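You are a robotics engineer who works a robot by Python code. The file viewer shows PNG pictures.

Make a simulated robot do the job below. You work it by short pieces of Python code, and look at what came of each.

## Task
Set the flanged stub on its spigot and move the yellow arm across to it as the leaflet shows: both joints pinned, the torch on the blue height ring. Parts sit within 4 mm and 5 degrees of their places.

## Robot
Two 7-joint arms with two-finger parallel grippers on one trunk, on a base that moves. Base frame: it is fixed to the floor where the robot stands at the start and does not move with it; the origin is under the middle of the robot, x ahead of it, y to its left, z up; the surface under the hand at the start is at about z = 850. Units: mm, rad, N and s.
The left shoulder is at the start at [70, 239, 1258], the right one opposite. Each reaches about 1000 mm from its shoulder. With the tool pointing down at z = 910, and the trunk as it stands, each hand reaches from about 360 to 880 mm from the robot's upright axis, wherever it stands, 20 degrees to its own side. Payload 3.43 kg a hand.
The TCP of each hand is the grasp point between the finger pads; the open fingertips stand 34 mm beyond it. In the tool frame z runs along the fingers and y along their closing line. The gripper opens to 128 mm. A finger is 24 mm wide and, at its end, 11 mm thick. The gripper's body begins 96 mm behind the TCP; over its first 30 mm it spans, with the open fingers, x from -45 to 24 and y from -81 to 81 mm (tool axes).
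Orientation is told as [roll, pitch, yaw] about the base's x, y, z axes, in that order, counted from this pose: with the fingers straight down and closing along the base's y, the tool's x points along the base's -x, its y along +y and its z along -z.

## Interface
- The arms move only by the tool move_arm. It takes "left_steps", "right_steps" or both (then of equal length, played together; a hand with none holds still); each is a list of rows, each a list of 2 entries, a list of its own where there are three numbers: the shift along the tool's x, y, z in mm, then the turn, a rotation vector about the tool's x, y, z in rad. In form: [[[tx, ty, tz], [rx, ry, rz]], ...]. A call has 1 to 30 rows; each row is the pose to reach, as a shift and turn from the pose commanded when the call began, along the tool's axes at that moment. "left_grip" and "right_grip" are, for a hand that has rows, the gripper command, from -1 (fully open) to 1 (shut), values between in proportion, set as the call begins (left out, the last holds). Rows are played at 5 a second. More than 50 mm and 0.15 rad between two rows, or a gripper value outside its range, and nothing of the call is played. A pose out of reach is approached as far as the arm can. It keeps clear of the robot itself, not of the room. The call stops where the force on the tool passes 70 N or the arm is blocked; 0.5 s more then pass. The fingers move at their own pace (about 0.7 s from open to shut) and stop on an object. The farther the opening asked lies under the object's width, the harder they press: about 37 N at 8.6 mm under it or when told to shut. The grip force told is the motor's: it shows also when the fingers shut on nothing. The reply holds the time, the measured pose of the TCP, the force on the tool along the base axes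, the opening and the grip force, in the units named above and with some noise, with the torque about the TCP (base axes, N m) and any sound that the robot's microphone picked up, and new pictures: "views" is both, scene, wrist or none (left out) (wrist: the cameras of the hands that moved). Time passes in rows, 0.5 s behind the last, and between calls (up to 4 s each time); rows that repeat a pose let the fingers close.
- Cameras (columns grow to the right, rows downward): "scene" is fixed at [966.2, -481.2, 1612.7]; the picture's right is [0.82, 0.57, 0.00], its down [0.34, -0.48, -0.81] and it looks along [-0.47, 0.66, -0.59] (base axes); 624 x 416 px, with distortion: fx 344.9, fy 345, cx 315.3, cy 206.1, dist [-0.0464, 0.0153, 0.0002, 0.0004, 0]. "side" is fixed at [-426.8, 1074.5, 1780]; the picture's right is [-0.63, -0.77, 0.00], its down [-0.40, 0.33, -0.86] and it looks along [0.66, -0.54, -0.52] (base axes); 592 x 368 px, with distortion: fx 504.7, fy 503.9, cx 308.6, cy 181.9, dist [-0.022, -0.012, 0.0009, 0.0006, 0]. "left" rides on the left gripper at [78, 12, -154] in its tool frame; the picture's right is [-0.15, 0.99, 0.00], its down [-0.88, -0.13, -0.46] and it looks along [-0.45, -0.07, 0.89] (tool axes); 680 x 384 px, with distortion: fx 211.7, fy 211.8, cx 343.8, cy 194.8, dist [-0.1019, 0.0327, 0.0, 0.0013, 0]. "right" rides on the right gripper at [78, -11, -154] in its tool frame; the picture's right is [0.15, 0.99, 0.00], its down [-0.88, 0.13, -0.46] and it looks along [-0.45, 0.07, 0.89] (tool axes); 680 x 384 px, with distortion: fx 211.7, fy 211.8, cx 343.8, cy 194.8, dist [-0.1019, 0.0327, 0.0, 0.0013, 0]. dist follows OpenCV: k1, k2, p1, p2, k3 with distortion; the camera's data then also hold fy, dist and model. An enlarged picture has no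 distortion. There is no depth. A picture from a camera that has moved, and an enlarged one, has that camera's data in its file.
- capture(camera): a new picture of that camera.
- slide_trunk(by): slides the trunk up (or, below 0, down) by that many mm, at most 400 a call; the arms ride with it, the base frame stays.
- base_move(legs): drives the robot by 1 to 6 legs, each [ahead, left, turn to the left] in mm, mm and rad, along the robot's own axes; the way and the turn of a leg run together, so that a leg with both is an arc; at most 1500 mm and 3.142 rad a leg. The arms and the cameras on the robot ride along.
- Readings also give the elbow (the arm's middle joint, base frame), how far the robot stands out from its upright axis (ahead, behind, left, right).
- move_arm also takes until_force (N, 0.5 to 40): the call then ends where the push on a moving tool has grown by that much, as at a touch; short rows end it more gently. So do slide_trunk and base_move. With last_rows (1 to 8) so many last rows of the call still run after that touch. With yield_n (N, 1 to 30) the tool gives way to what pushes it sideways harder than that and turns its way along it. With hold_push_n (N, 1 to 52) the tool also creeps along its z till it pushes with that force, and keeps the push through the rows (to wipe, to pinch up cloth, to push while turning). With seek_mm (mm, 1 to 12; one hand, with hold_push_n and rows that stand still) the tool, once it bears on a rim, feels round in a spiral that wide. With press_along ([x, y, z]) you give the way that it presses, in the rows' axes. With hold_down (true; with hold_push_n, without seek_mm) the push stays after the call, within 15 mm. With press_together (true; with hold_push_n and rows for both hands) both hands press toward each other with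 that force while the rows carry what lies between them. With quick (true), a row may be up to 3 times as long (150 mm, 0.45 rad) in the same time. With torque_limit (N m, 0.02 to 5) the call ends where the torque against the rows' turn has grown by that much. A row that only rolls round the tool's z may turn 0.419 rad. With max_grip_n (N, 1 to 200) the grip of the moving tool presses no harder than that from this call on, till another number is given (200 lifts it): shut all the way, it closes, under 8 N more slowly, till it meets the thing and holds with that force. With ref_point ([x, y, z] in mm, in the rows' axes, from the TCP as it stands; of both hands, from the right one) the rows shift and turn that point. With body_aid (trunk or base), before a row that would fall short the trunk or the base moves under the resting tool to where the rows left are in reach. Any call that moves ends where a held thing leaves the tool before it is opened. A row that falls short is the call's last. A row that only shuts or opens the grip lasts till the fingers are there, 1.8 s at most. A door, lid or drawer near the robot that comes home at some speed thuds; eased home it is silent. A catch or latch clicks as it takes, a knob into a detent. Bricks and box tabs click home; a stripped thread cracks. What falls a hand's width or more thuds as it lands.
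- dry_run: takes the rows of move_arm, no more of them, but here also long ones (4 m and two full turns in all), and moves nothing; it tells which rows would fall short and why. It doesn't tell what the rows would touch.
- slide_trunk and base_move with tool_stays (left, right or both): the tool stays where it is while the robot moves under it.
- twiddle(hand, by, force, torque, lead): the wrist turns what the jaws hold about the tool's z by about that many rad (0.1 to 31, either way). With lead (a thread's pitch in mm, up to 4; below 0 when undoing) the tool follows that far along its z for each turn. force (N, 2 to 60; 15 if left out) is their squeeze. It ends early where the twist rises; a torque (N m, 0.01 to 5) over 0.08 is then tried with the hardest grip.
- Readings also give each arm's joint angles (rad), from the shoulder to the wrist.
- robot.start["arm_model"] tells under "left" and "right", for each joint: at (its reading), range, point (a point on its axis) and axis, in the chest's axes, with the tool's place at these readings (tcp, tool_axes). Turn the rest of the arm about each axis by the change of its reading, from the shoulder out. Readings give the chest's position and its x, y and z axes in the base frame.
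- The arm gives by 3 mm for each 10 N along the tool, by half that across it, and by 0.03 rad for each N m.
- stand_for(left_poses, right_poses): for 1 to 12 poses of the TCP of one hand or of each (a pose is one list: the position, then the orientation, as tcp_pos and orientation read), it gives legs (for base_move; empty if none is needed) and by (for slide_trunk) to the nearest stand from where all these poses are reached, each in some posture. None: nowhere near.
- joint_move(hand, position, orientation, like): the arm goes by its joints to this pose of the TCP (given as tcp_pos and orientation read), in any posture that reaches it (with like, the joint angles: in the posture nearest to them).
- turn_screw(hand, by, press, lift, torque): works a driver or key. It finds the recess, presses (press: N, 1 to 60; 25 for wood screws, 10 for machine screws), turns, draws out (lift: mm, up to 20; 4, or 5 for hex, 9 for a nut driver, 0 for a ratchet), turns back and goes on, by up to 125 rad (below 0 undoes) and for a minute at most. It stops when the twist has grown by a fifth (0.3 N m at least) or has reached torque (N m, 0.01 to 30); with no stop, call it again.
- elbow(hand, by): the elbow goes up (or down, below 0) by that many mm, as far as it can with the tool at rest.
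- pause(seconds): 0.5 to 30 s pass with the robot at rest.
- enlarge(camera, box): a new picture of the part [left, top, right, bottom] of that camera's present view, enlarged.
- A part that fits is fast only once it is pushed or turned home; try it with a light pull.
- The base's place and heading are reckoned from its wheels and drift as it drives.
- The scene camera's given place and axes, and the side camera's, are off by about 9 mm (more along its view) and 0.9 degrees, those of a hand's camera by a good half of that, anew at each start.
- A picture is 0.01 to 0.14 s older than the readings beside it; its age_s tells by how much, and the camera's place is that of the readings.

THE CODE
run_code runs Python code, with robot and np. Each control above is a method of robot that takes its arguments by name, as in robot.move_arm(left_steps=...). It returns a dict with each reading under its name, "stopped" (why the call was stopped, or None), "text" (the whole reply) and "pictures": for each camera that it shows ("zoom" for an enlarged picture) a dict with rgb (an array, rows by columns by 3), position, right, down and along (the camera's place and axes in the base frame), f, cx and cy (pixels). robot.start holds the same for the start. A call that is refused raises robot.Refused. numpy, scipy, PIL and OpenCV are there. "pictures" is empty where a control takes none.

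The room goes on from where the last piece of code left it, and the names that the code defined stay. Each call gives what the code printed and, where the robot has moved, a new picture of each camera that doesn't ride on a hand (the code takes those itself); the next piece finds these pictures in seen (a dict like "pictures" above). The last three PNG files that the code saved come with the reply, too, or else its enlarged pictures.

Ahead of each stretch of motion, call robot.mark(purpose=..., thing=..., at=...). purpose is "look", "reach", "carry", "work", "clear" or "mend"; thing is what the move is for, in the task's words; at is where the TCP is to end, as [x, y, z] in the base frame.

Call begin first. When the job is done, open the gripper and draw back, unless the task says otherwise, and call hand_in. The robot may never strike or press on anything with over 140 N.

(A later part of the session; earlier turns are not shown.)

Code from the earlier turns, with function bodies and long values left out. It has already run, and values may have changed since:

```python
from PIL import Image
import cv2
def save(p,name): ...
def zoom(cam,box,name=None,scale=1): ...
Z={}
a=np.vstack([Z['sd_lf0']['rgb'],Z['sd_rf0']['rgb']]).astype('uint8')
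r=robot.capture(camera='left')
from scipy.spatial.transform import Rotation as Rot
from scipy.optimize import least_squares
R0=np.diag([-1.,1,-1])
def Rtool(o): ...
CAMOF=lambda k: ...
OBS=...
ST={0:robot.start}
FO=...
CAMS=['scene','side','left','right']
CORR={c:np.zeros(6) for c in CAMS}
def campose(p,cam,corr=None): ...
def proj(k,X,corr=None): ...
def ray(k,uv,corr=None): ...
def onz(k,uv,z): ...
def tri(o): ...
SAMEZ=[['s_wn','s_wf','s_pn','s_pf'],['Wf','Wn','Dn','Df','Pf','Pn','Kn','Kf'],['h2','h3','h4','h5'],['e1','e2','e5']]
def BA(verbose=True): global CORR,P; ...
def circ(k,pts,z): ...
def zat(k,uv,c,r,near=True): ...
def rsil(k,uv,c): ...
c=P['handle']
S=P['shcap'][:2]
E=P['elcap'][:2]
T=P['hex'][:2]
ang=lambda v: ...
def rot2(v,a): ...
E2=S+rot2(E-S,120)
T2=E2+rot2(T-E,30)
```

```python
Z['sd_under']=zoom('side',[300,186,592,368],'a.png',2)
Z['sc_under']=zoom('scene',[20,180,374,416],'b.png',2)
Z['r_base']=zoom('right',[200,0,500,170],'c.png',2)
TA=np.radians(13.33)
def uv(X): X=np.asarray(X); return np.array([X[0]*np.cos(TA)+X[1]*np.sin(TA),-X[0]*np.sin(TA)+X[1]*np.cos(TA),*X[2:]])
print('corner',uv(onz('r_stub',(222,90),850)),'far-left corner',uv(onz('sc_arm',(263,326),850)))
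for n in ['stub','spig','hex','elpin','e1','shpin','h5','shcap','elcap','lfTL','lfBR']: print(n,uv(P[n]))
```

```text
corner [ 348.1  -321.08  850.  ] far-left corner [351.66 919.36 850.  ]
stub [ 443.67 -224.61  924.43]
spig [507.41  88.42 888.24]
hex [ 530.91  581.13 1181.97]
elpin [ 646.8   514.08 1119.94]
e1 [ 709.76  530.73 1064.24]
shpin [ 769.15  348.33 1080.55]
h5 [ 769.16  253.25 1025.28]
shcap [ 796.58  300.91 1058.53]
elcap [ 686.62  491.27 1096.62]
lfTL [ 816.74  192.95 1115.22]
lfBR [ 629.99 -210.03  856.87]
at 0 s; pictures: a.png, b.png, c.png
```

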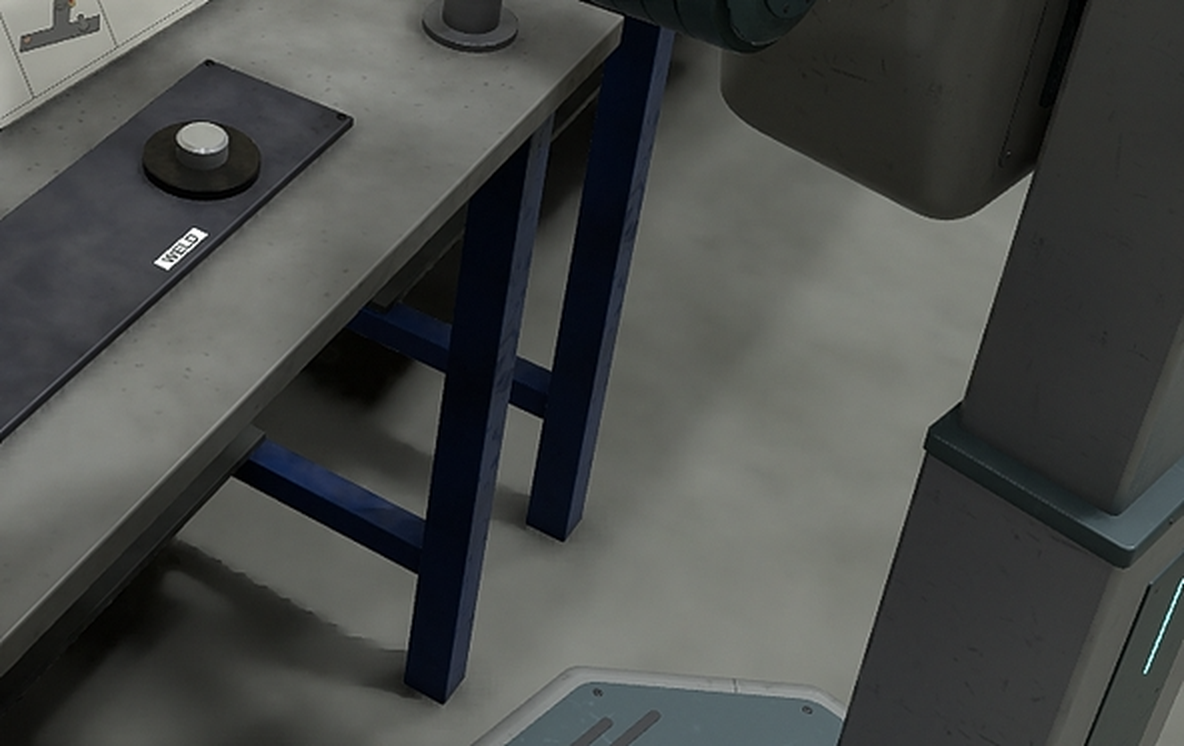

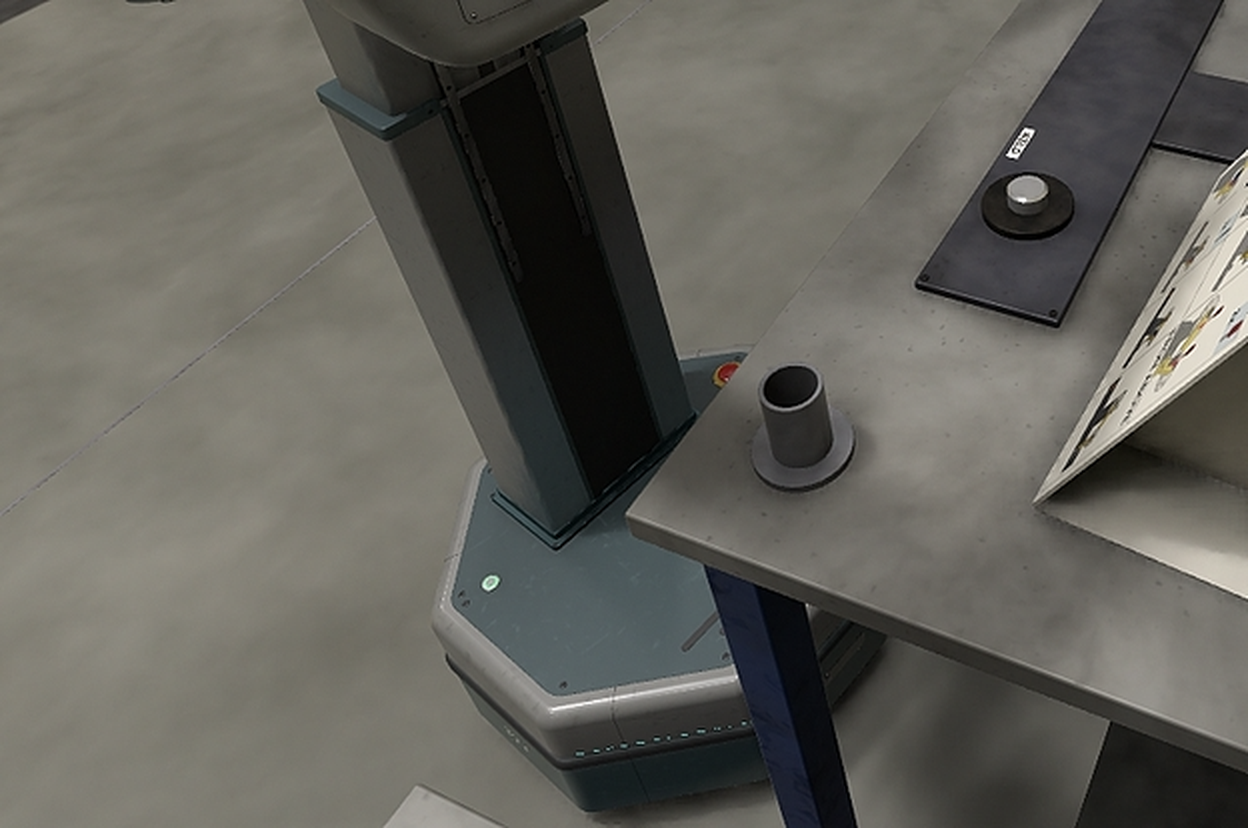

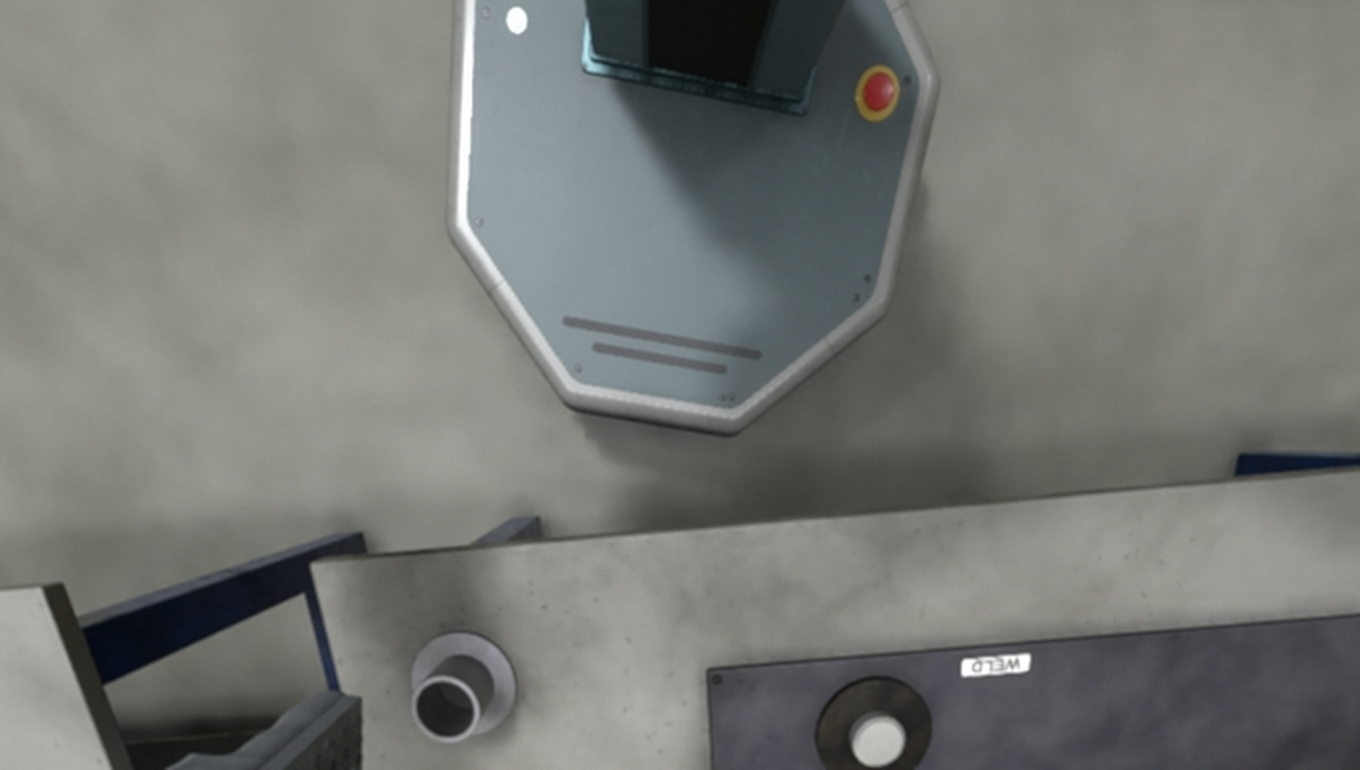

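```python
leg=uv(onz('sd_under',(443,704),0));print('leg',leg,'leg2',uv(onz('r_base',(1238,455),0)))
def onv(k,px,v):
    t,d=ray(k,px); tt=uv(t);dd=uv(d); return tt+dd*(v-tt[1])/dd[1]
print('shelf',onv('sd_under',(265,434),leg[1]-25),'bar',onv('sd_under',(420,545),leg[1]-10))
b=tri(dict(sd_under=(598,692),r_base=(578,369)));print('base screw',b)
for px in [(565,405),(737,435),(886,313),(940,80),(448,235)]: print(onz('r_base',px,b[2]-25))
print('column',onz('r_base',(585,72),b[2]),onz('r_base',(806,113),b[2]))
def xy(u,v): return np.array([u*np.cos(TA)-v*np.sin(TA),u*np.sin(TA)+v*np.cos(TA)])
y=0.4
R_=[[510.9,649.4,1130,0,0,y],[568,680,1147,0,0,y],[668,516,1091,0,0,y],[690,424,1091,0,0,y],[960,57,890,0,0,.2],[960,57,1190,0,0,.2],[468,224,1140,0,0,0.2]]
print(robot.stand_for(right_poses=R_[:4])['text'])
print(robot.stand_for(right_poses=R_[:6])['text'])
print(robot.stand_for(right_poses=R_)['text'])
print(robot.stand_for(right_poses=R_,left_poses=[[468,224,1184,0,0,0.],[468,224,1400,0,0,0.]])['text'])
AM=robot.start['arm_model']
def fk(h,q,chest=np.array([3.3,2.2,1257.2]),Rc=np.eye(3)):
    m=AM[h]; R=np.eye(3);t=np.zeros(3); pts=[]
    for i in range(7):
        p=np.array(m['point'][i]);a=np.array(m['axis'][i]);a=a/np.linalg.norm(a)
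        pts.append(R@p+t); Ri=Rot.from_rotvec(a*(q[i]-m['at'][i])).as_matrix()
        t=t+R@(p-Ri@p); R=R@Ri
    pts.append(R@np.array(m['tcp'])+t)
    return np.array(pts)@Rc.T+chest, Rc@R@np.array(m['tool_axes']).T
for h in AM:
    p=np.array(AM[h]['point']); print(h,np.linalg.norm(p[3]-p[1]),np.linalg.norm(p[5]-p[3]),np.linalg.norm(p[5]-AM[h]['tcp']))
def onu(k,px,u):
    t,d=ray(k,px); tt=uv(t);dd=uv(d); return tt+dd*(u-tt[0])/dd[0]
Z['sc_full']=zoom('scene',[312,0,624,416],'a.png',2)
Z['r_pinpic']=zoom('right',[300,215,380,260],'b.png',2)
```

```text
leg [ 391.04 -259.03    0.  ] leg2 [392.7  858.21   0.  ]
shelf [ 644.65 -284.03  220.79] bar [ 444.99 -269.03  194.56]
base screw [234.41 -98.95 262.04]
[ 276.72 -112.73  237.04]
[277.51 114.8  237.04]
[115.9  272.82 237.04]
[-110.15  273.63  237.04]
[ 118.16 -270.46  237.04]
column [ -49.33 -122.16  262.04] [-51.92 127.44 262.04]
legs: [[150.0, 450.0, 0.0]]
by: 0.0
legs: [[225.0, 300.0, 0.0], [0.0, 0.0, 0.524]]
by: 0.0
legs: [[150.0, 75.0, 0.0], [0.0, 0.0, 1.047]]
by: -100.0
legs: None
by: None
left 429.688026363314 338.19593433393015 236.00461859887403
right 429.6462498381663 338.230927030631 236.00408894762816
at 0 s; pictures: scene, side, a.png, b.png
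```

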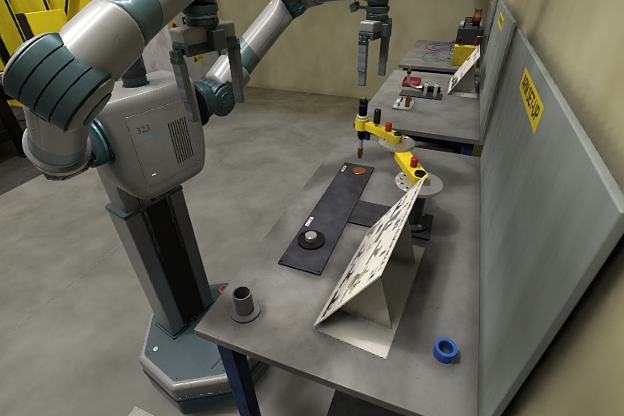

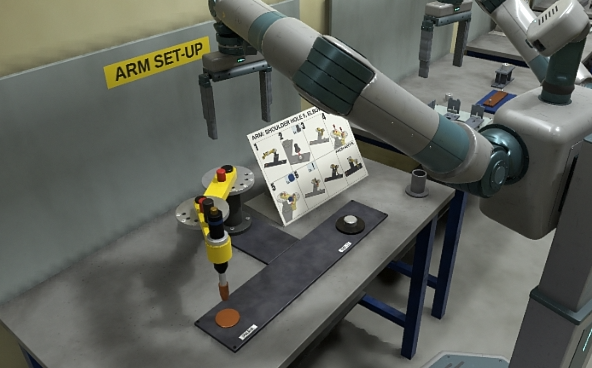

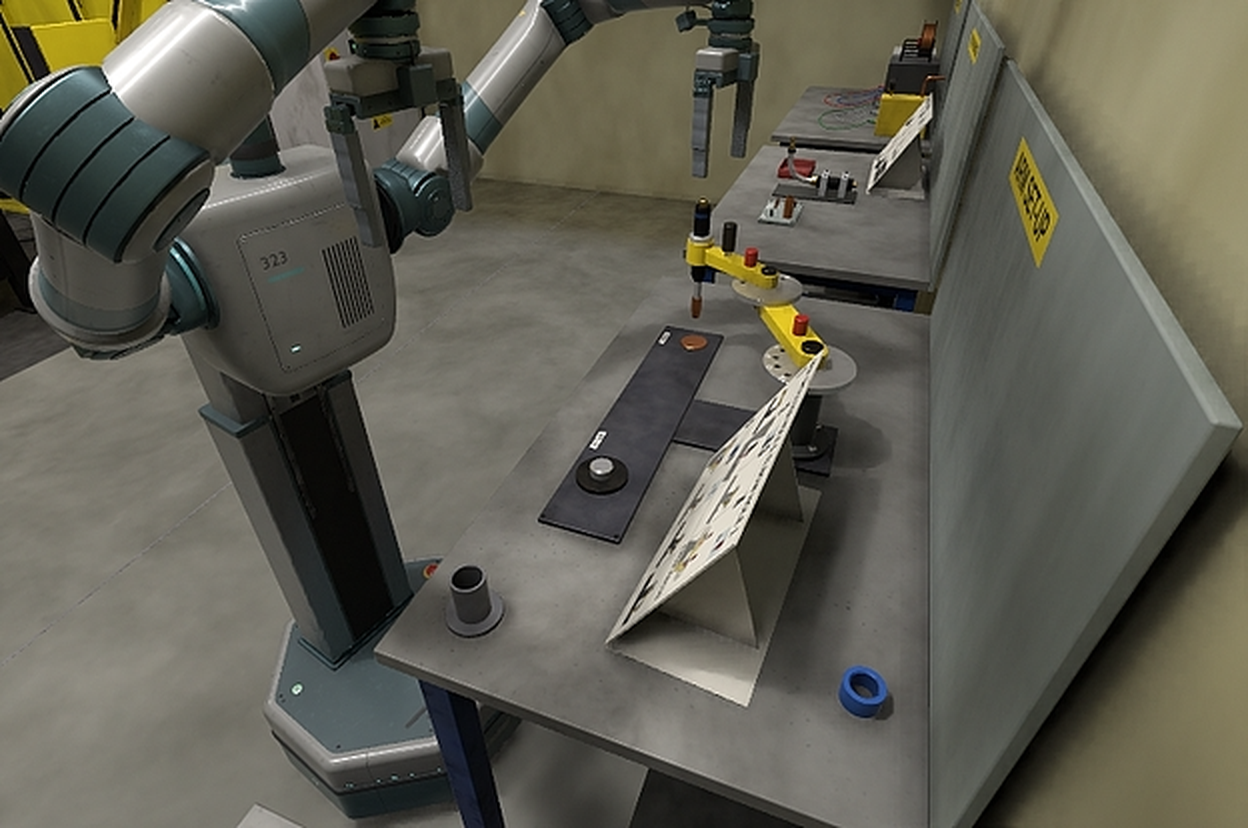

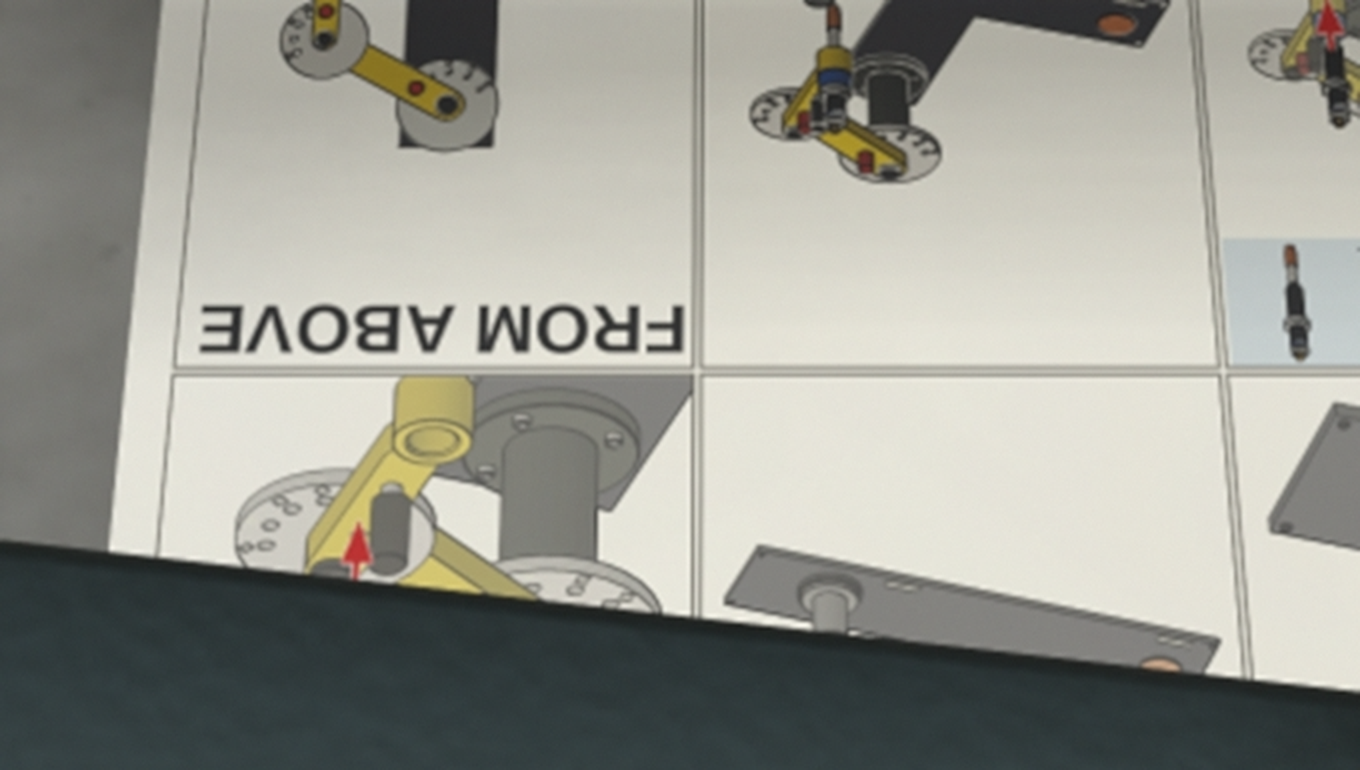

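```python
def Rz(a): return Rot.from_euler('z',a).as_matrix()
def ik(h,pos,R,q0,base=(0,0,0),zc=1257.2,elbow_z=None):
    Rc=Rz(base[2]); ch=np.array([base[0],base[1],zc])+Rc@np.array([4,1,0]); rg=np.array(AM[h]['range'])
    def f(q):
        pts,Rq=fk(h,q,ch,Rc); r=list(pts[-1]-pos)+list(300*Rot.from_matrix(Rq@R.T).as_rotvec())+list(0.3*(q-q0))
        if elbow_z is not None: r.append(0.02*(pts[3][2]-elbow_z))
        return r
    s=least_squares(f,np.clip(q0,rg[:,0]+.06,rg[:,1]-.06),bounds=(rg[:,0]+.05,rg[:,1]-.05)); pts,_=fk(h,s.x,ch,Rc)
    return s.x,np.linalg.norm(s.fun[:6]),pts
q=np.array(AM['right']['at'])
for (u,v,hd) in [(210,200,20),(220,240,20)]:
    B=(*xy(u,v),TA+np.radians(hd)); print('stand',np.array(B))
    q=np.array(AM['right']['at'])
    for pos,yw,zc in [([511,649,1130],.58,1257),([568,680,1147],.58,1257),([668,516,1091],.58,1257),([690,424,1091],.58,1257),([960,57,1200],TA,1410),([960,57,890],TA,1410)]:
        q,e,pts=ik('right',np.array(pos),Rtool([0,0,yw]),q,B,zc); print(pos,q,round(e,1),'elbow',uv(pts[3]))
# helpers
S_=dict(robot.start)
def upd(r):
    global S_
    if 'right_tcp_pos' in r: S_=r
    return r
def pose(h): return np.array(S_[h+'_tcp_pos'],float),Rtool(S_[h+'_orientation'])
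def rep(r=None):
    r=r or S_
    print('t',r['time_s'],'stopped',r['stopped'])
    for h in('left','right'): print(h,r[h+'_tcp_pos'],list(r[h+'_orientation']),'F',r[h+'_contact_force'],'T',r[h+'_torque'],'open',r[h+'_opening'],'g',r[h+'_grasp_force'],'elb',r[h+'_elbow'])
    for l in r['text'].split('\n'):
        if not l.startswith(('left_','right_','time_s','chest axes','stands')): print('  ',l)
def rounded(pts,rad):
    pts=[np.array(p,float) for p in pts]; out=[pts[0]]
    for i in range(1,len(pts)-1):
        a,b,c=pts[i-1],pts[i],pts[i+1]; r_=rad[i-1] if hasattr(rad,'__len__') else rad
        la,lc=np.linalg.norm(a-b),np.linalg.norm(c-b)
        p=b+(a-b)/la*min(r_,la*(1 if i==1 else .5)); n=b+(c-b)/lc*min(r_,lc*(1 if i==len(pts)-2 else .5))
        for t in np.linspace(0,1,15): out.append((1-t)**2*p+2*t*(1-t)*b+t*t*n)
    out.append(pts[-1]); return np.array(out)
def ease(n,a=.3):
    t=np.linspace(0,1,401); v=np.minimum(1,np.minimum(t,1-t)/a); s=np.r_[0,np.cumsum((v[1:]+v[:-1])/2)]; s/=s[-1]
    return np.interp(np.arange(1,n+1)/n,t,s)
def rows(h,way,Rt=None,n=8,rad=40,a=.3,rspan=(0,1)):
    p0,R=pose(h); C=rounded([p0]+list(way),rad) if rad else np.array([p0]+list(way))
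    L=np.r_[0,np.cumsum(np.linalg.norm(np.diff(C,axis=0),axis=1)+1e-9)]
    rv=np.zeros(3) if Rt is None else Rot.from_matrix(R.T@Rt).as_rotvec(); out=[]
    for s in ease(n,a):
        p=np.array([np.interp(s*L[-1],L,C[:,i]) for i in range(3)]); k=np.clip((s-rspan[0])/(rspan[1]-rspan[0]),0,1)
        out.append([[round(float(x),3) for x in R.T@(p-p0)],[round(float(x),5) for x in rv*k]])
    return out
def G(w): return float(np.clip(1-2*w/128,-1,1))
Ls=rows('left',[[382.6,687.9,1300],[382.6,687.9,1232]],Rtool([0,0,0]),n=15,rad=60)
Rs=rows('right',[[483.6,-116.2,1080],[483.6,-116.2,975]],Rtool([0,0,0]),n=15,rad=90)
print(robot.dry_run(left_steps=Ls,right_steps=Rs)['text'])
print(np.linalg.norm(np.diff([r[0] for r in Rs],axis=0),axis=1))
```

```text
stand [158.23 243.03   0.58]
[511, 649, 1130] [ 1.76 -0.04 -1.52  1.53 -1.38  1.62 -1.56] 0.0 elbow [ 734.03  187.83 1342.03]
[568, 680, 1147] [ 1.77 -0.06 -1.52  1.3  -1.38  1.66 -1.76] 0.0 elbow [ 729.32  195.17 1345.9 ]
[668, 516, 1091] [ 1.7   0.39 -1.56  1.75 -1.44  1.61 -1.78] 0.0 elbow [ 784.41   10.71 1309.56]
[690, 424, 1091] [ 1.7   0.61 -1.55  1.95 -1.43  1.62 -1.8 ] 0.0 elbow [ 777.07  -83.97 1306.47]
[960, 57, 1200] [ 1.65  1.26 -1.62  1.48 -1.55  1.61 -2.57] 0.0 elbow [ 646.75 -320.3  1422.04]
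[960, 57, 890] [ 1.13  1.07 -1.71  1.18 -1.57  1.01 -2.66] 0.0 elbow [ 679.48 -267.63 1305.71]
stand [158.74 284.26   0.58]
[511, 649, 1130] [ 1.75  0.04 -1.5   1.68 -1.38  1.63 -1.48] 0.0 elbow [ 759.19  195.87 1339.02]
[568, 680, 1147] [ 1.76  0.03 -1.5   1.48 -1.38  1.67 -1.68] 0.0 elbow [ 757.29  198.32 1343.2 ]
[668, 516, 1091] [ 1.68  0.48 -1.53  1.87 -1.45  1.63 -1.75] 0.0 elbow [ 794.55   11.73 1303.1 ]
[690, 424, 1091] [ 1.69  0.71 -1.52  2.05 -1.43  1.64 -1.79] 0.0 elbow [ 778.26  -83.39 1298.87]
[960, 57, 1200] [ 1.63  1.32 -1.58  1.47 -1.56  1.62 -2.64] 0.0 elbow [ 636.4  -297.76 1418.1 ]
[960, 57, 890] [ 1.1   1.12 -1.69  1.17 -1.55  1.   -2.74] 0.0 elbow [ 674.2  -246.17 1308.62]
every row is in reach
[13.94 23.23 32.53 40.66 41.82 41.83 41.82 41.8  41.79 40.63 32.52 23.23 13.94  4.65]
at 0 s; pictures: scene, side
```

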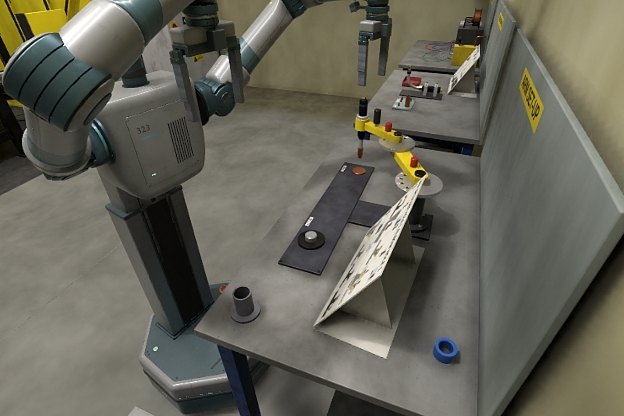

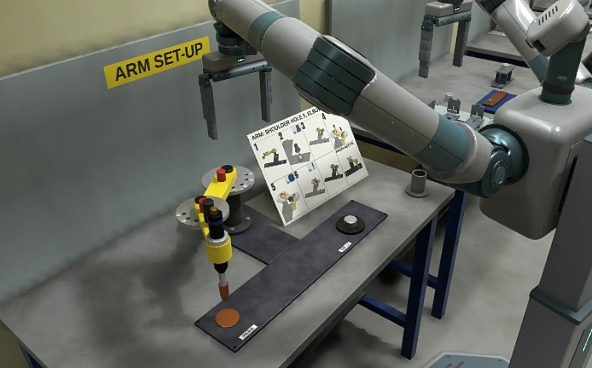

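```python
robot.mark(purpose='reach',thing='torch',at=[382.7,687.9,1153])
Ls=rows('left',[[382.7,687.9,1290],[382.7,687.9,1228]],Rtool([0,0,0]),n=8,rad=60)
r=upd(robot.move_arm(left_steps=Ls,left_grip=G(60),views='wrist')); rep()
save(r['pictures']['left'],'a.png')
def px_raw(cam,X):
    p=robot.capture(camera=cam)['pictures'][cam]; t,R=campose(p,cam); q=(np.atleast_2d(np.asarray(X,float))-t)@R
    K=np.array([[p['f'],0,p['cx']],[0,p.get('fy',p['f']),p['cy']],[0,0,1]])
    return cv2.projectPoints(q,np.zeros(3),np.zeros(3),K,np.array(p['dist'],float))[0].reshape(-1,2),p['rgb'].shape
def look(key,X,w,name=None,scale=2):
    cam=CAMOF(key); c,sh=px_raw(cam,X); c=c[0]; H,W=sh[:2]; hh=w*H/W
    l=np.clip(c[0]-w/2,0,W-w); t=np.clip(c[1]-hh/2,0,H-hh)
    Z[key]=zoom(cam,[int(l),int(t),int(l+w),int(t+hh)],name,scale); return Z[key]
def circle(c,d,n=48): a=np.linspace(0,2*np.pi,n,endpoint=False); return np.c_[c[0]+d/2*np.cos(a),c[1]+d/2*np.sin(a),np.full(n,c[2])]
def overlay(key,curves,name):
    im=np.asarray(Z[key]['rgb']).astype('uint8'); im=np.array(Image.fromarray(im).resize((im.shape[1]*2,im.shape[0]*2),Image.LANCZOS))
    for C in curves:
        for p in np.atleast_2d(proj(key,C)):
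            if np.all(np.abs(p)<5000): cv2.circle(im,(int(round((p[0]-.5)*8)),int(round((p[1]-.5)*8))),10,(0,255,0),-1,cv2.LINE_AA,3)
    Image.fromarray(im).save(name)
def tips(h):
    p,R=pose(h); o=S_[h+'_opening']/2+.75
    return np.array([p+R@np.array([sx*11.7,sy*o,33.9]) for sx in(-1,1) for sy in(-1,1)])
T=P['hex']
look('l_t1',T,150); overlay('l_t1',[T,circle([*T[:2],1168.8],31.5),circle([*T[:2],1101.2],54),tips('left')],'b.png')
```

```text
t 3.0 stopped None
left [379.8, 686.7, 1230.9] [-0.002, -0.005, -0.004] F [-0.9, 0.7, 0.3] T [0.0, -0.01, 0.01] open 60.1 g 0.2 elb [43.0, 640.4, 1407.5]
right [361.8, 10.6, 1369.9] [-0.001, 0.001, -0.001] F [0.8, -0.5, -0.1] T [-0.01, -0.02, 0.01] open 127.9 g 0.2 elb [427.2, -301.9, 1485.2]
   left joints allow a turn about the tool's z of: [2.967, -3.491]
   trunk travel left (down, up): [-738.0, 202.0]
   robot x, y, heading: [-0.6, 1.2, 0.002]
   chest position: [3.3, 3.9, 1258.6]
at 3 s; pictures: scene, side, a.png, b.png
```

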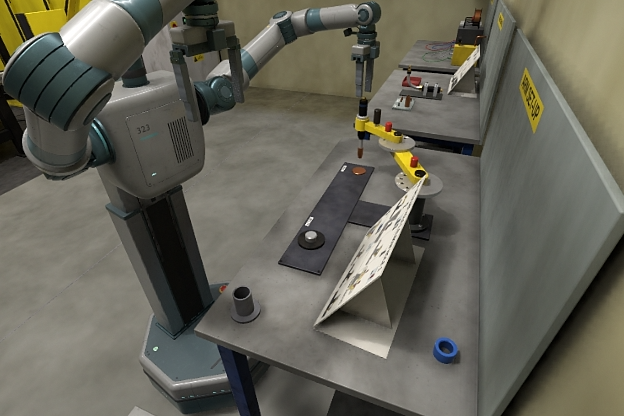

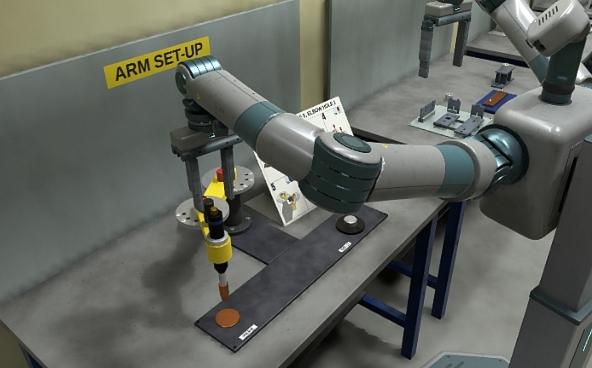

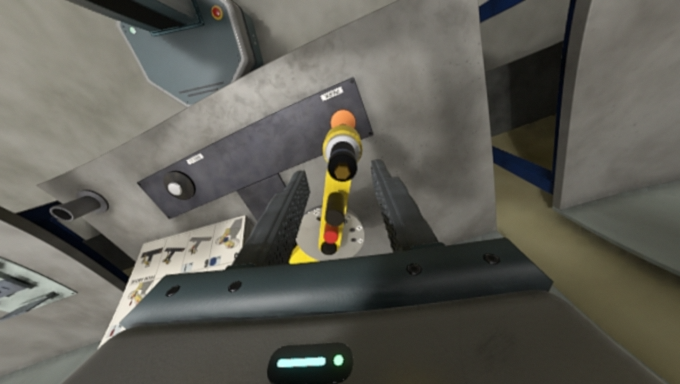

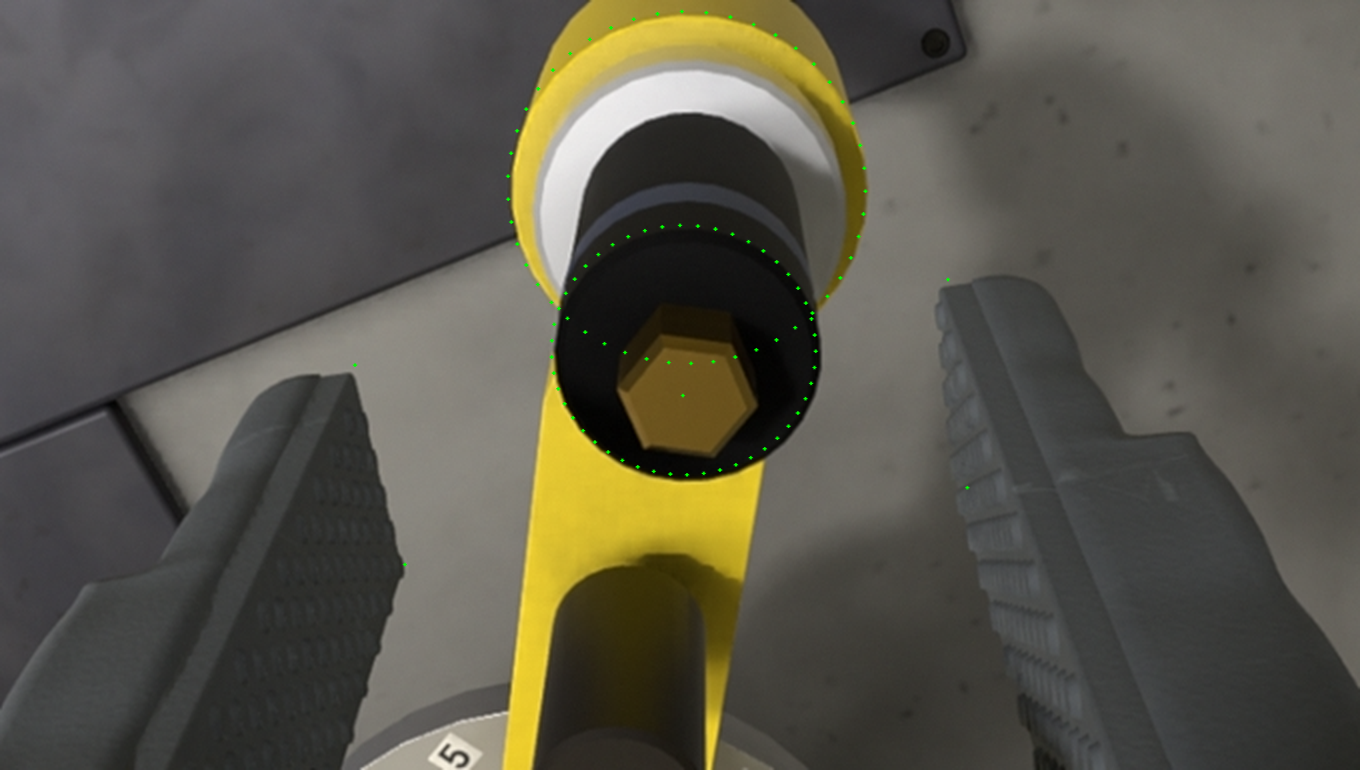

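```python
def rawcam(p):
    M=np.array([p['right'],p['down'],p['along']]).T; u,_,vt=np.linalg.svd(M); return np.array(p['position']),u@vt
HE={}
def set_he(h,r):
    t,Rc=rawcam(r['pictures'][h]); p,R=np.array(r[h+'_tcp_pos']),Rtool(r[h+'_orientation']); return R.T@(t-p),R.T@Rc
HE['left']=set_he('left',r); print(HE['left'][0],Rot.from_matrix(HE['left'][1]).as_rotvec()*1000)
for h,k in(('left','l_f0'),('right','r_f0')):
    t,Rc=rawcam(Z[k]); p,R=np.array(robot.start[h+'_tcp_pos']),Rtool(robot.start[h+'_orientation']); print(h,R.T@(t-p),Rot.from_matrix(R.T@Rc).as_rotvec()*1000)
    if h=='right': HE[h]=(R.T@(t-p),R.T@Rc)
def toolfrom(p,h):
    t,Rc=rawcam(p); R=Rc@HE[h][1].T; return t-R@HE[h][0],R
def eul(R): return Rot.from_matrix(R@R0).as_euler('xyz')
for p in [Z['l_t1']]+[robot.capture(camera='left')['pictures']['left'] for i in range(4)]:
    a,R=toolfrom(p,'left'); print(a,eul(R)*1000)
Z['sd_pinpic']=zoom('side',[300,90,360,128],'a.png',2)
```

```text
[  77.78   11.18 -152.91] [-350.36 -405.75 1681.72]
left [  78.96   12.25 -154.05] [-349.18 -406.97 1681.25]
right [  78.74  -13.72 -153.64] [-391.09 -335.89 1394.53]
[ 379.8  686.7 1230.9] [-2. -5. -4.]
[ 379.8  686.7 1230.9] [-2. -5. -4.]
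[ 379.8  686.7 1230.9] [-2. -5. -4.]
[ 379.8  686.7 1230.9] [-2. -5. -4.]
[ 379.8  686.7 1230.9] [-2. -5. -4.]
at 3 s; pictures: a.png
```

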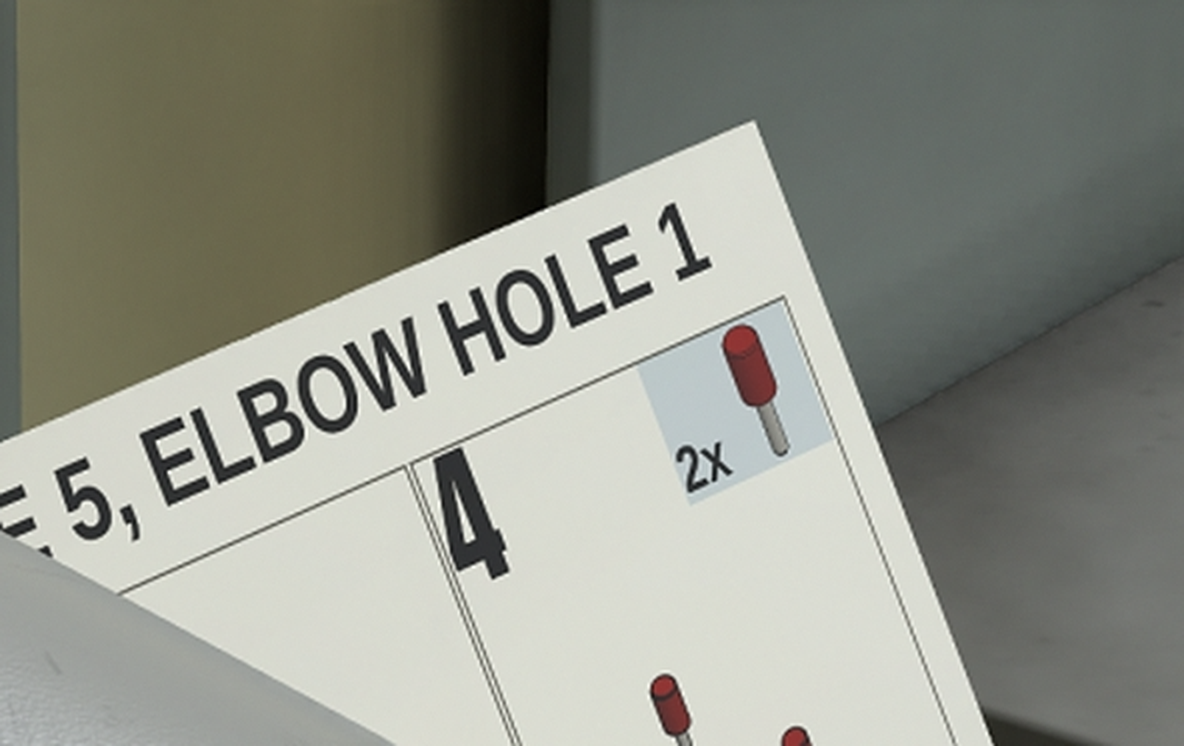

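```python
HE['left']=(np.array([78.,11.6,-154]),HE['left'][1]); HE['right']=(np.array([78.,-11.4,-154]),HE['right'][1])
print(HE['left'][1].T.round(4).tolist(),HE['right'][1].T.round(4).tolist())
look('sc_lf1',[380,687,1190],104,'a.png'); look('sd_lf1',[380,687,1190],98,'b.png'); look('l_w1',P['Wf']*.5+P['spig']*.5,150,'c.png')
ST[1]=S_
for k in('sc_lf1','sd_lf1'):
    p,R=toolfrom(Z['l_t1'],'left'); o=30.05+.75
    print(k,proj(k,tips('left')).round(0).tolist(),proj(k,np.array([p+R@np.array([sx*11.7,sy*o,33.9]) for sx in(-1,1) for sy in(-1,1)])).round(0).tolist())
for n in['Wf','Wn','Df','Dn','spig','s_wn','s_wf']: print(n,proj('l_w1',P[n]))
print(proj('l_t1',P['s_pf']))
```

```text
[[-0.1461, 0.9893, -0.0001], [-0.8804, -0.13, -0.4561], [-0.4512, -0.0665, 0.8899]] [[0.1473, 0.9891, -0.0009], [-0.8802, 0.1307, -0.4562], [-0.4511, 0.068, 0.8899]]
sc_lf1 [[611.0, 437.0], [703.0, 386.0], [545.0, 424.0], [638.0, 374.0]] [[611.0, 441.0], [702.0, 389.0], [545.0, 428.0], [638.0, 378.0]]
sd_lf1 [[720.0, 249.0], [403.0, 374.0], [789.0, 307.0], [470.0, 435.0]] [[722.0, 253.0], [405.0, 377.0], [791.0, 311.0], [472.0, 439.0]]
Wf [838.43 257.94]
Wn [812.19 223.48]
Df [713.2  316.22]
Dn [685.49 282.3 ]
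spig [574.94 525.73]
s_wn [244.54 481.14]
s_wf [523.19 763.99]
[934.2   41.62]
at 3 s; pictures: a.png, b.png, c.png
```

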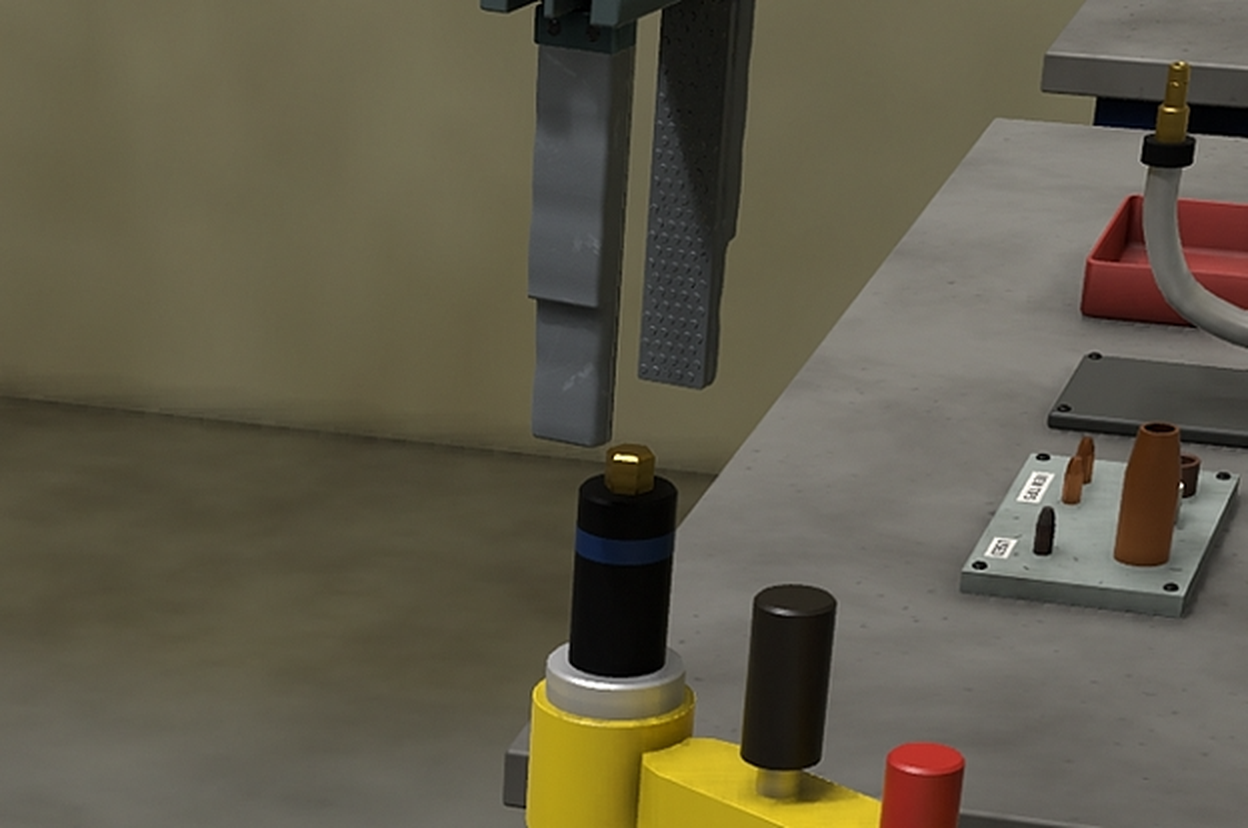

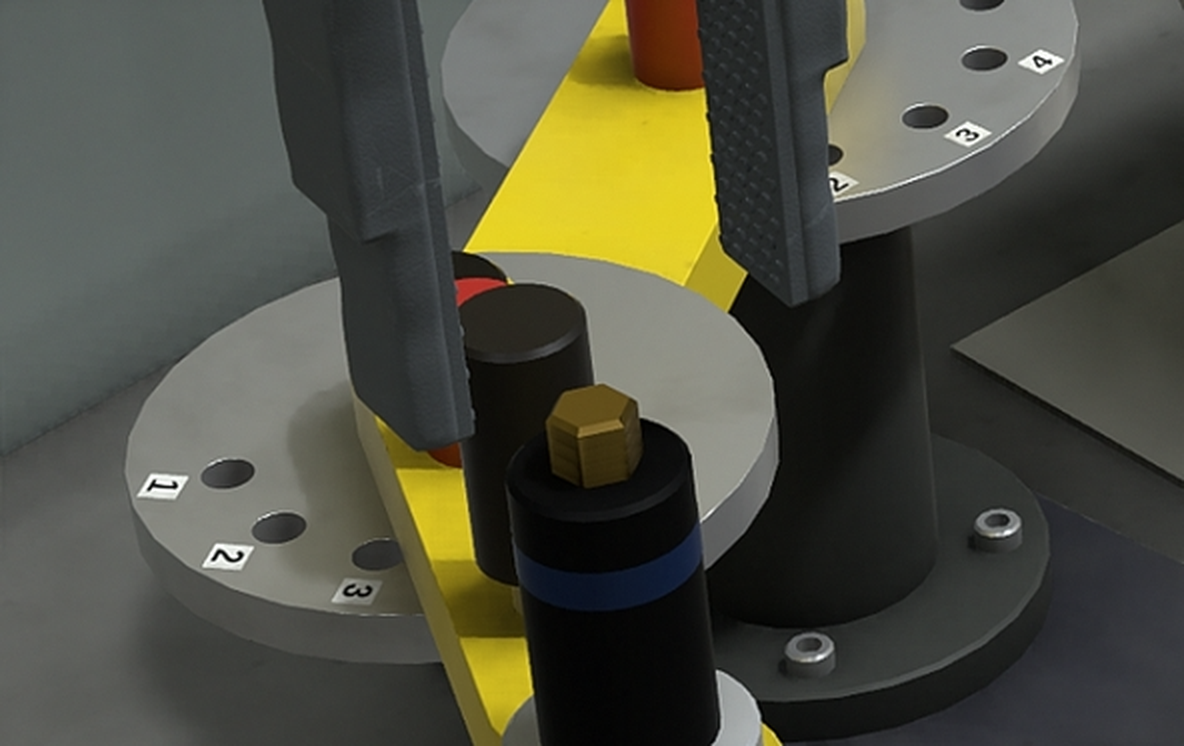

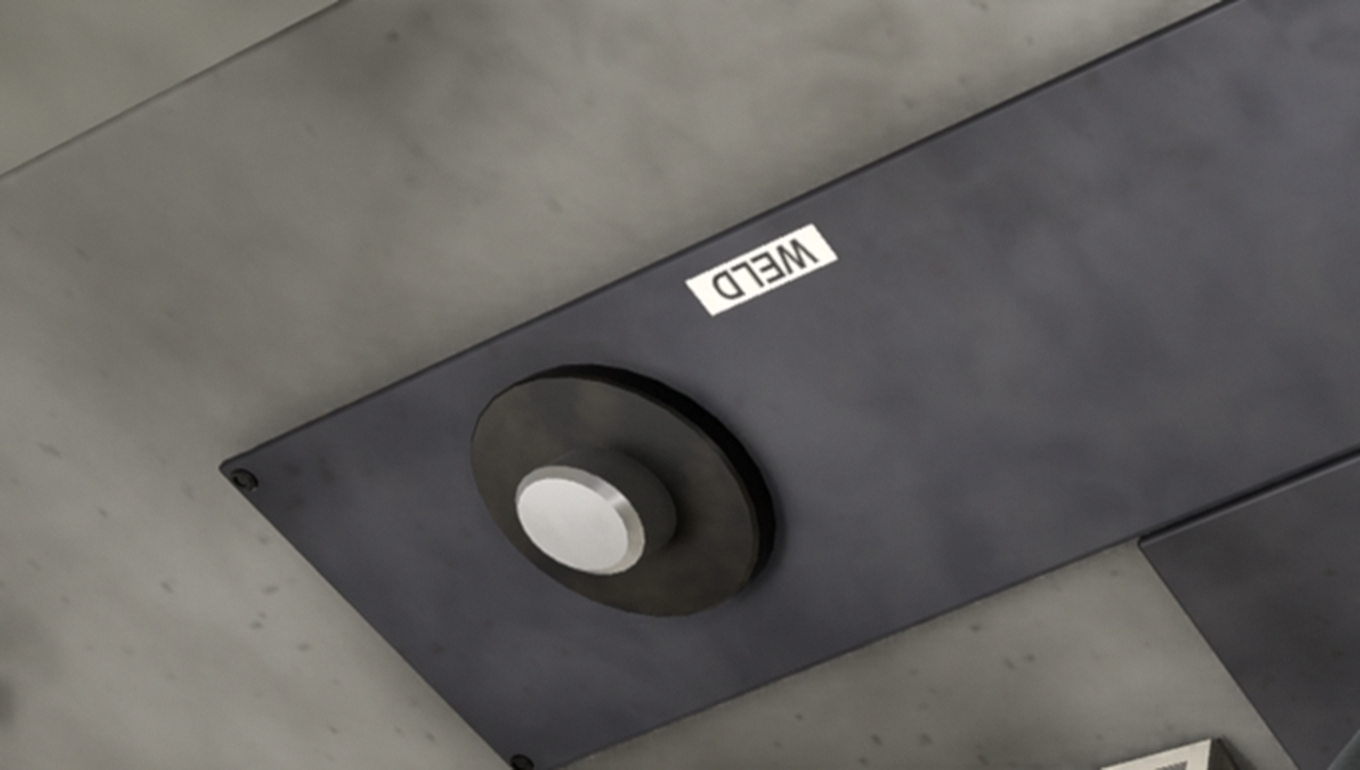

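```python
for n,px in dict(Wf=(838,258),Wn=(812,223),Df=(713,316),Dn=(685,282),spig=(574,526),s_wn=(244,481),s_wf=(521,765)).items(): OBS[n]['l_w1']=px
OBS['s_pf']['l_t1']=(935,43); OBS['hex']['l_t1']=(688,400); OBS['hex']['sd_lf1']=(594,403); OBS['hex']['sc_lf1']=(632,451)
for n,px in dict(e1=(228,473),e2=(279,527),h3=(925,116),h4=(984,58),b1=(809,646),b2=(997,522),handle=(522,318)).items(): OBS[n]['sd_lf1']=px
FO+=[('sc_lf1','left',1,-1,-1,(611,441)),('sc_lf1','left',1,-1,1,(705,389)),('sc_lf1','left',1,1,1,(638,377)),
('sd_lf1','left',1,-1,-1,(721,248)),('sd_lf1','left',1,1,-1,(790,307)),('sd_lf1','left',1,1,1,(474,435)),
('l_t1','left',1,1,-1,(353,373)),('l_t1','left',1,-1,-1,(403,572)),('l_t1','left',1,1,1,(941,287))]
import io,contextlib
def shortBA():
    b=io.StringIO()
    with contextlib.redirect_stdout(b): BA()
    print('\n'.join(l for l in b.getvalue().split('\n') if l.startswith(('scene','side','left','right','fg','  big','hex','stub','spig','elpin','shpin','Wf','elcap','shcap'))))
shortBA()
def camstate(st,keys):
    d=dict(st)
    for h,k in keys.items():
        p,R=toolfrom(Z[k],h); d[h+'_tcp_pos']=p; d[h+'_orientation']=eul(R)
    return d
ST0=dict(ST)
ST={0:camstate(ST0[0],dict(left='l_f0',right='r_f0')),1:camstate(ST0[1],dict(left='l_t1'))}
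print('--- camera-derived'); shortBA()
print(toolfrom(robot.capture(camera='right')['pictures']['right'],'right')[0],ST[0]['right_tcp_pos'],ST[0]['left_tcp_pos'],ST[1]['left_tcp_pos'])
```

```text
scene [ 5.48  5.88 -1.72] [ 0.21 -0.07  0.79]
side [-6.42  1.68  9.04] [-0.34 -0.53 -0.08]
left [3.73 0.28 3.48] [-0.43  0.01  0.21]
right [1.28 5.36 6.22] [ 0.3   0.42 -0.02]
fg [-0.31  0.75 -0.16] rms 1.521908226610135
  big handle sd_lf1 [-3.08  1.12]
  big hex l_t1 [-3.84 -1.25]
  big lfBR sc_leaf [-3.14  1.18]
  big left(1, 1) l_f0 [-4.07  5.75]
  big left(-1, 1) l_f0 [-2.66  1.64]
  big right(-1, -1) r_f0 [-3.35  1.08]
  big left(-1, -1) sc_lf0 [0.05 3.25]
  big left(1, -1) l_t1 [ 1.06 -3.36]
  big left(-1, -1) l_t1 [ 0.74 -3.93]
  big left(1, 1) l_t1 [ 4.43 -2.84]
spig [472.93 203.5  888.51]
stub [ 483.13 -115.74  924.49]
Wf [407.71 309.19 860.76]
shcap [ 705.33  476.89 1058.84]
shpin [ 667.71  516.7  1080.87]
elcap [ 554.42  636.76 1097.04]
elpin [ 510.41  649.75 1120.38]
hex [ 382.33  688.28 1182.72]
--- camera-derived
scene [ 3.43  7.02 -4.41] [ 0.2  -0.01  0.77]
side [-5.99  2.36  6.28] [-0.34 -0.51 -0.06]
left [ 3.65 -0.2   3.42] [-0.44 -0.01  0.23]
right [-1.05  4.15  5.88] [0.27 0.47 0.01]
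fg [-0.26  0.78 -0.2 ] rms 1.279409966680257
  big handle sd_lf1 [-3.01  1.2 ]
  big hex l_t1 [-2.84 -2.08]
  big lfBR sc_leaf [-3.09  1.14]
  big left(-1, -1) l_f0 [ 3.62 -0.69]
  big right(-1, -1) r_f0 [-3.68  1.73]
spig [472.67 202.17 887.18]
stub [ 482.71 -117.82  923.13]
Wf [407.34 308.16 859.33]
shcap [ 705.47  476.44 1058.  ]
shpin [ 667.75  516.36 1080.1 ]
elcap [ 554.33  636.68 1096.23]
elpin [ 510.23  649.71 1119.64]
hex [ 381.95  688.29 1182.2 ]
[ 361.02    8.23 1369.55] [ 361.36    7.98 1369.23] [ 473.93  555.92 1325.27] [ 380.02  686.28 1229.82]
at 3 s; pictures: none, as the robot has not moved
```

```python
def pose(h): return toolfrom(robot.capture(camera=h)['pictures'][h],h)
def rep(full=False):
    r=S_
    print('t',r['time_s'],'stopped',r['stopped'])
    for h in('left','right'):
        p,R=pose(h); print(h,p,'mrad',(eul(R)*1000).round(1),'F',r[h+'_contact_force'],'T',r[h+'_torque'],'open',r[h+'_opening'],'g',r[h+'_grasp_force'],'elb',r[h+'_elbow'])
    for l in r['text'].split('\n'):
        if not l.startswith(('left_','right_','time_s','chest axes','stands','trunk travel')) or 'mean' in l: print('  ',l)
T=P['hex']
r=upd(robot.move_arm(left_steps=rows('left',[[T[0]+.1,T[1]+.1,1153]],Rtool([0,0,0]),n=5))); rep()
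look('l_t2',[T[0],T[1],1140],170); overlay('l_t2',[T,circle([*T[:2],1168.8],32),circle([*T[:2],1101],54),tips('left')],'a.png')
```

```text
t 4.6 stopped None
left [ 382.77  687.43 1150.88] mrad [2.5 2.5 4.4] F [0.2, -0.2, -0.4] T [-0.02, 0.0, 0.0] open 60.1 g 0.0 elb [43.7, 651.5, 1376.1]
right [ 360.92    8.14 1369.65] mrad [ 0.2  1.9 -1.1] F [0.9, -0.6, 0.1] T [0.02, -0.01, 0.02] open 127.9 g 0.1 elb [427.2, -301.9, 1485.2]
   left joints allow a turn about the tool's z of: [2.967, -3.665]
   robot x, y, heading: [-0.6, 1.2, 0.002]
   chest position: [3.3, 3.9, 1258.6]
at 5 s; pictures: scene, side, a.png
```

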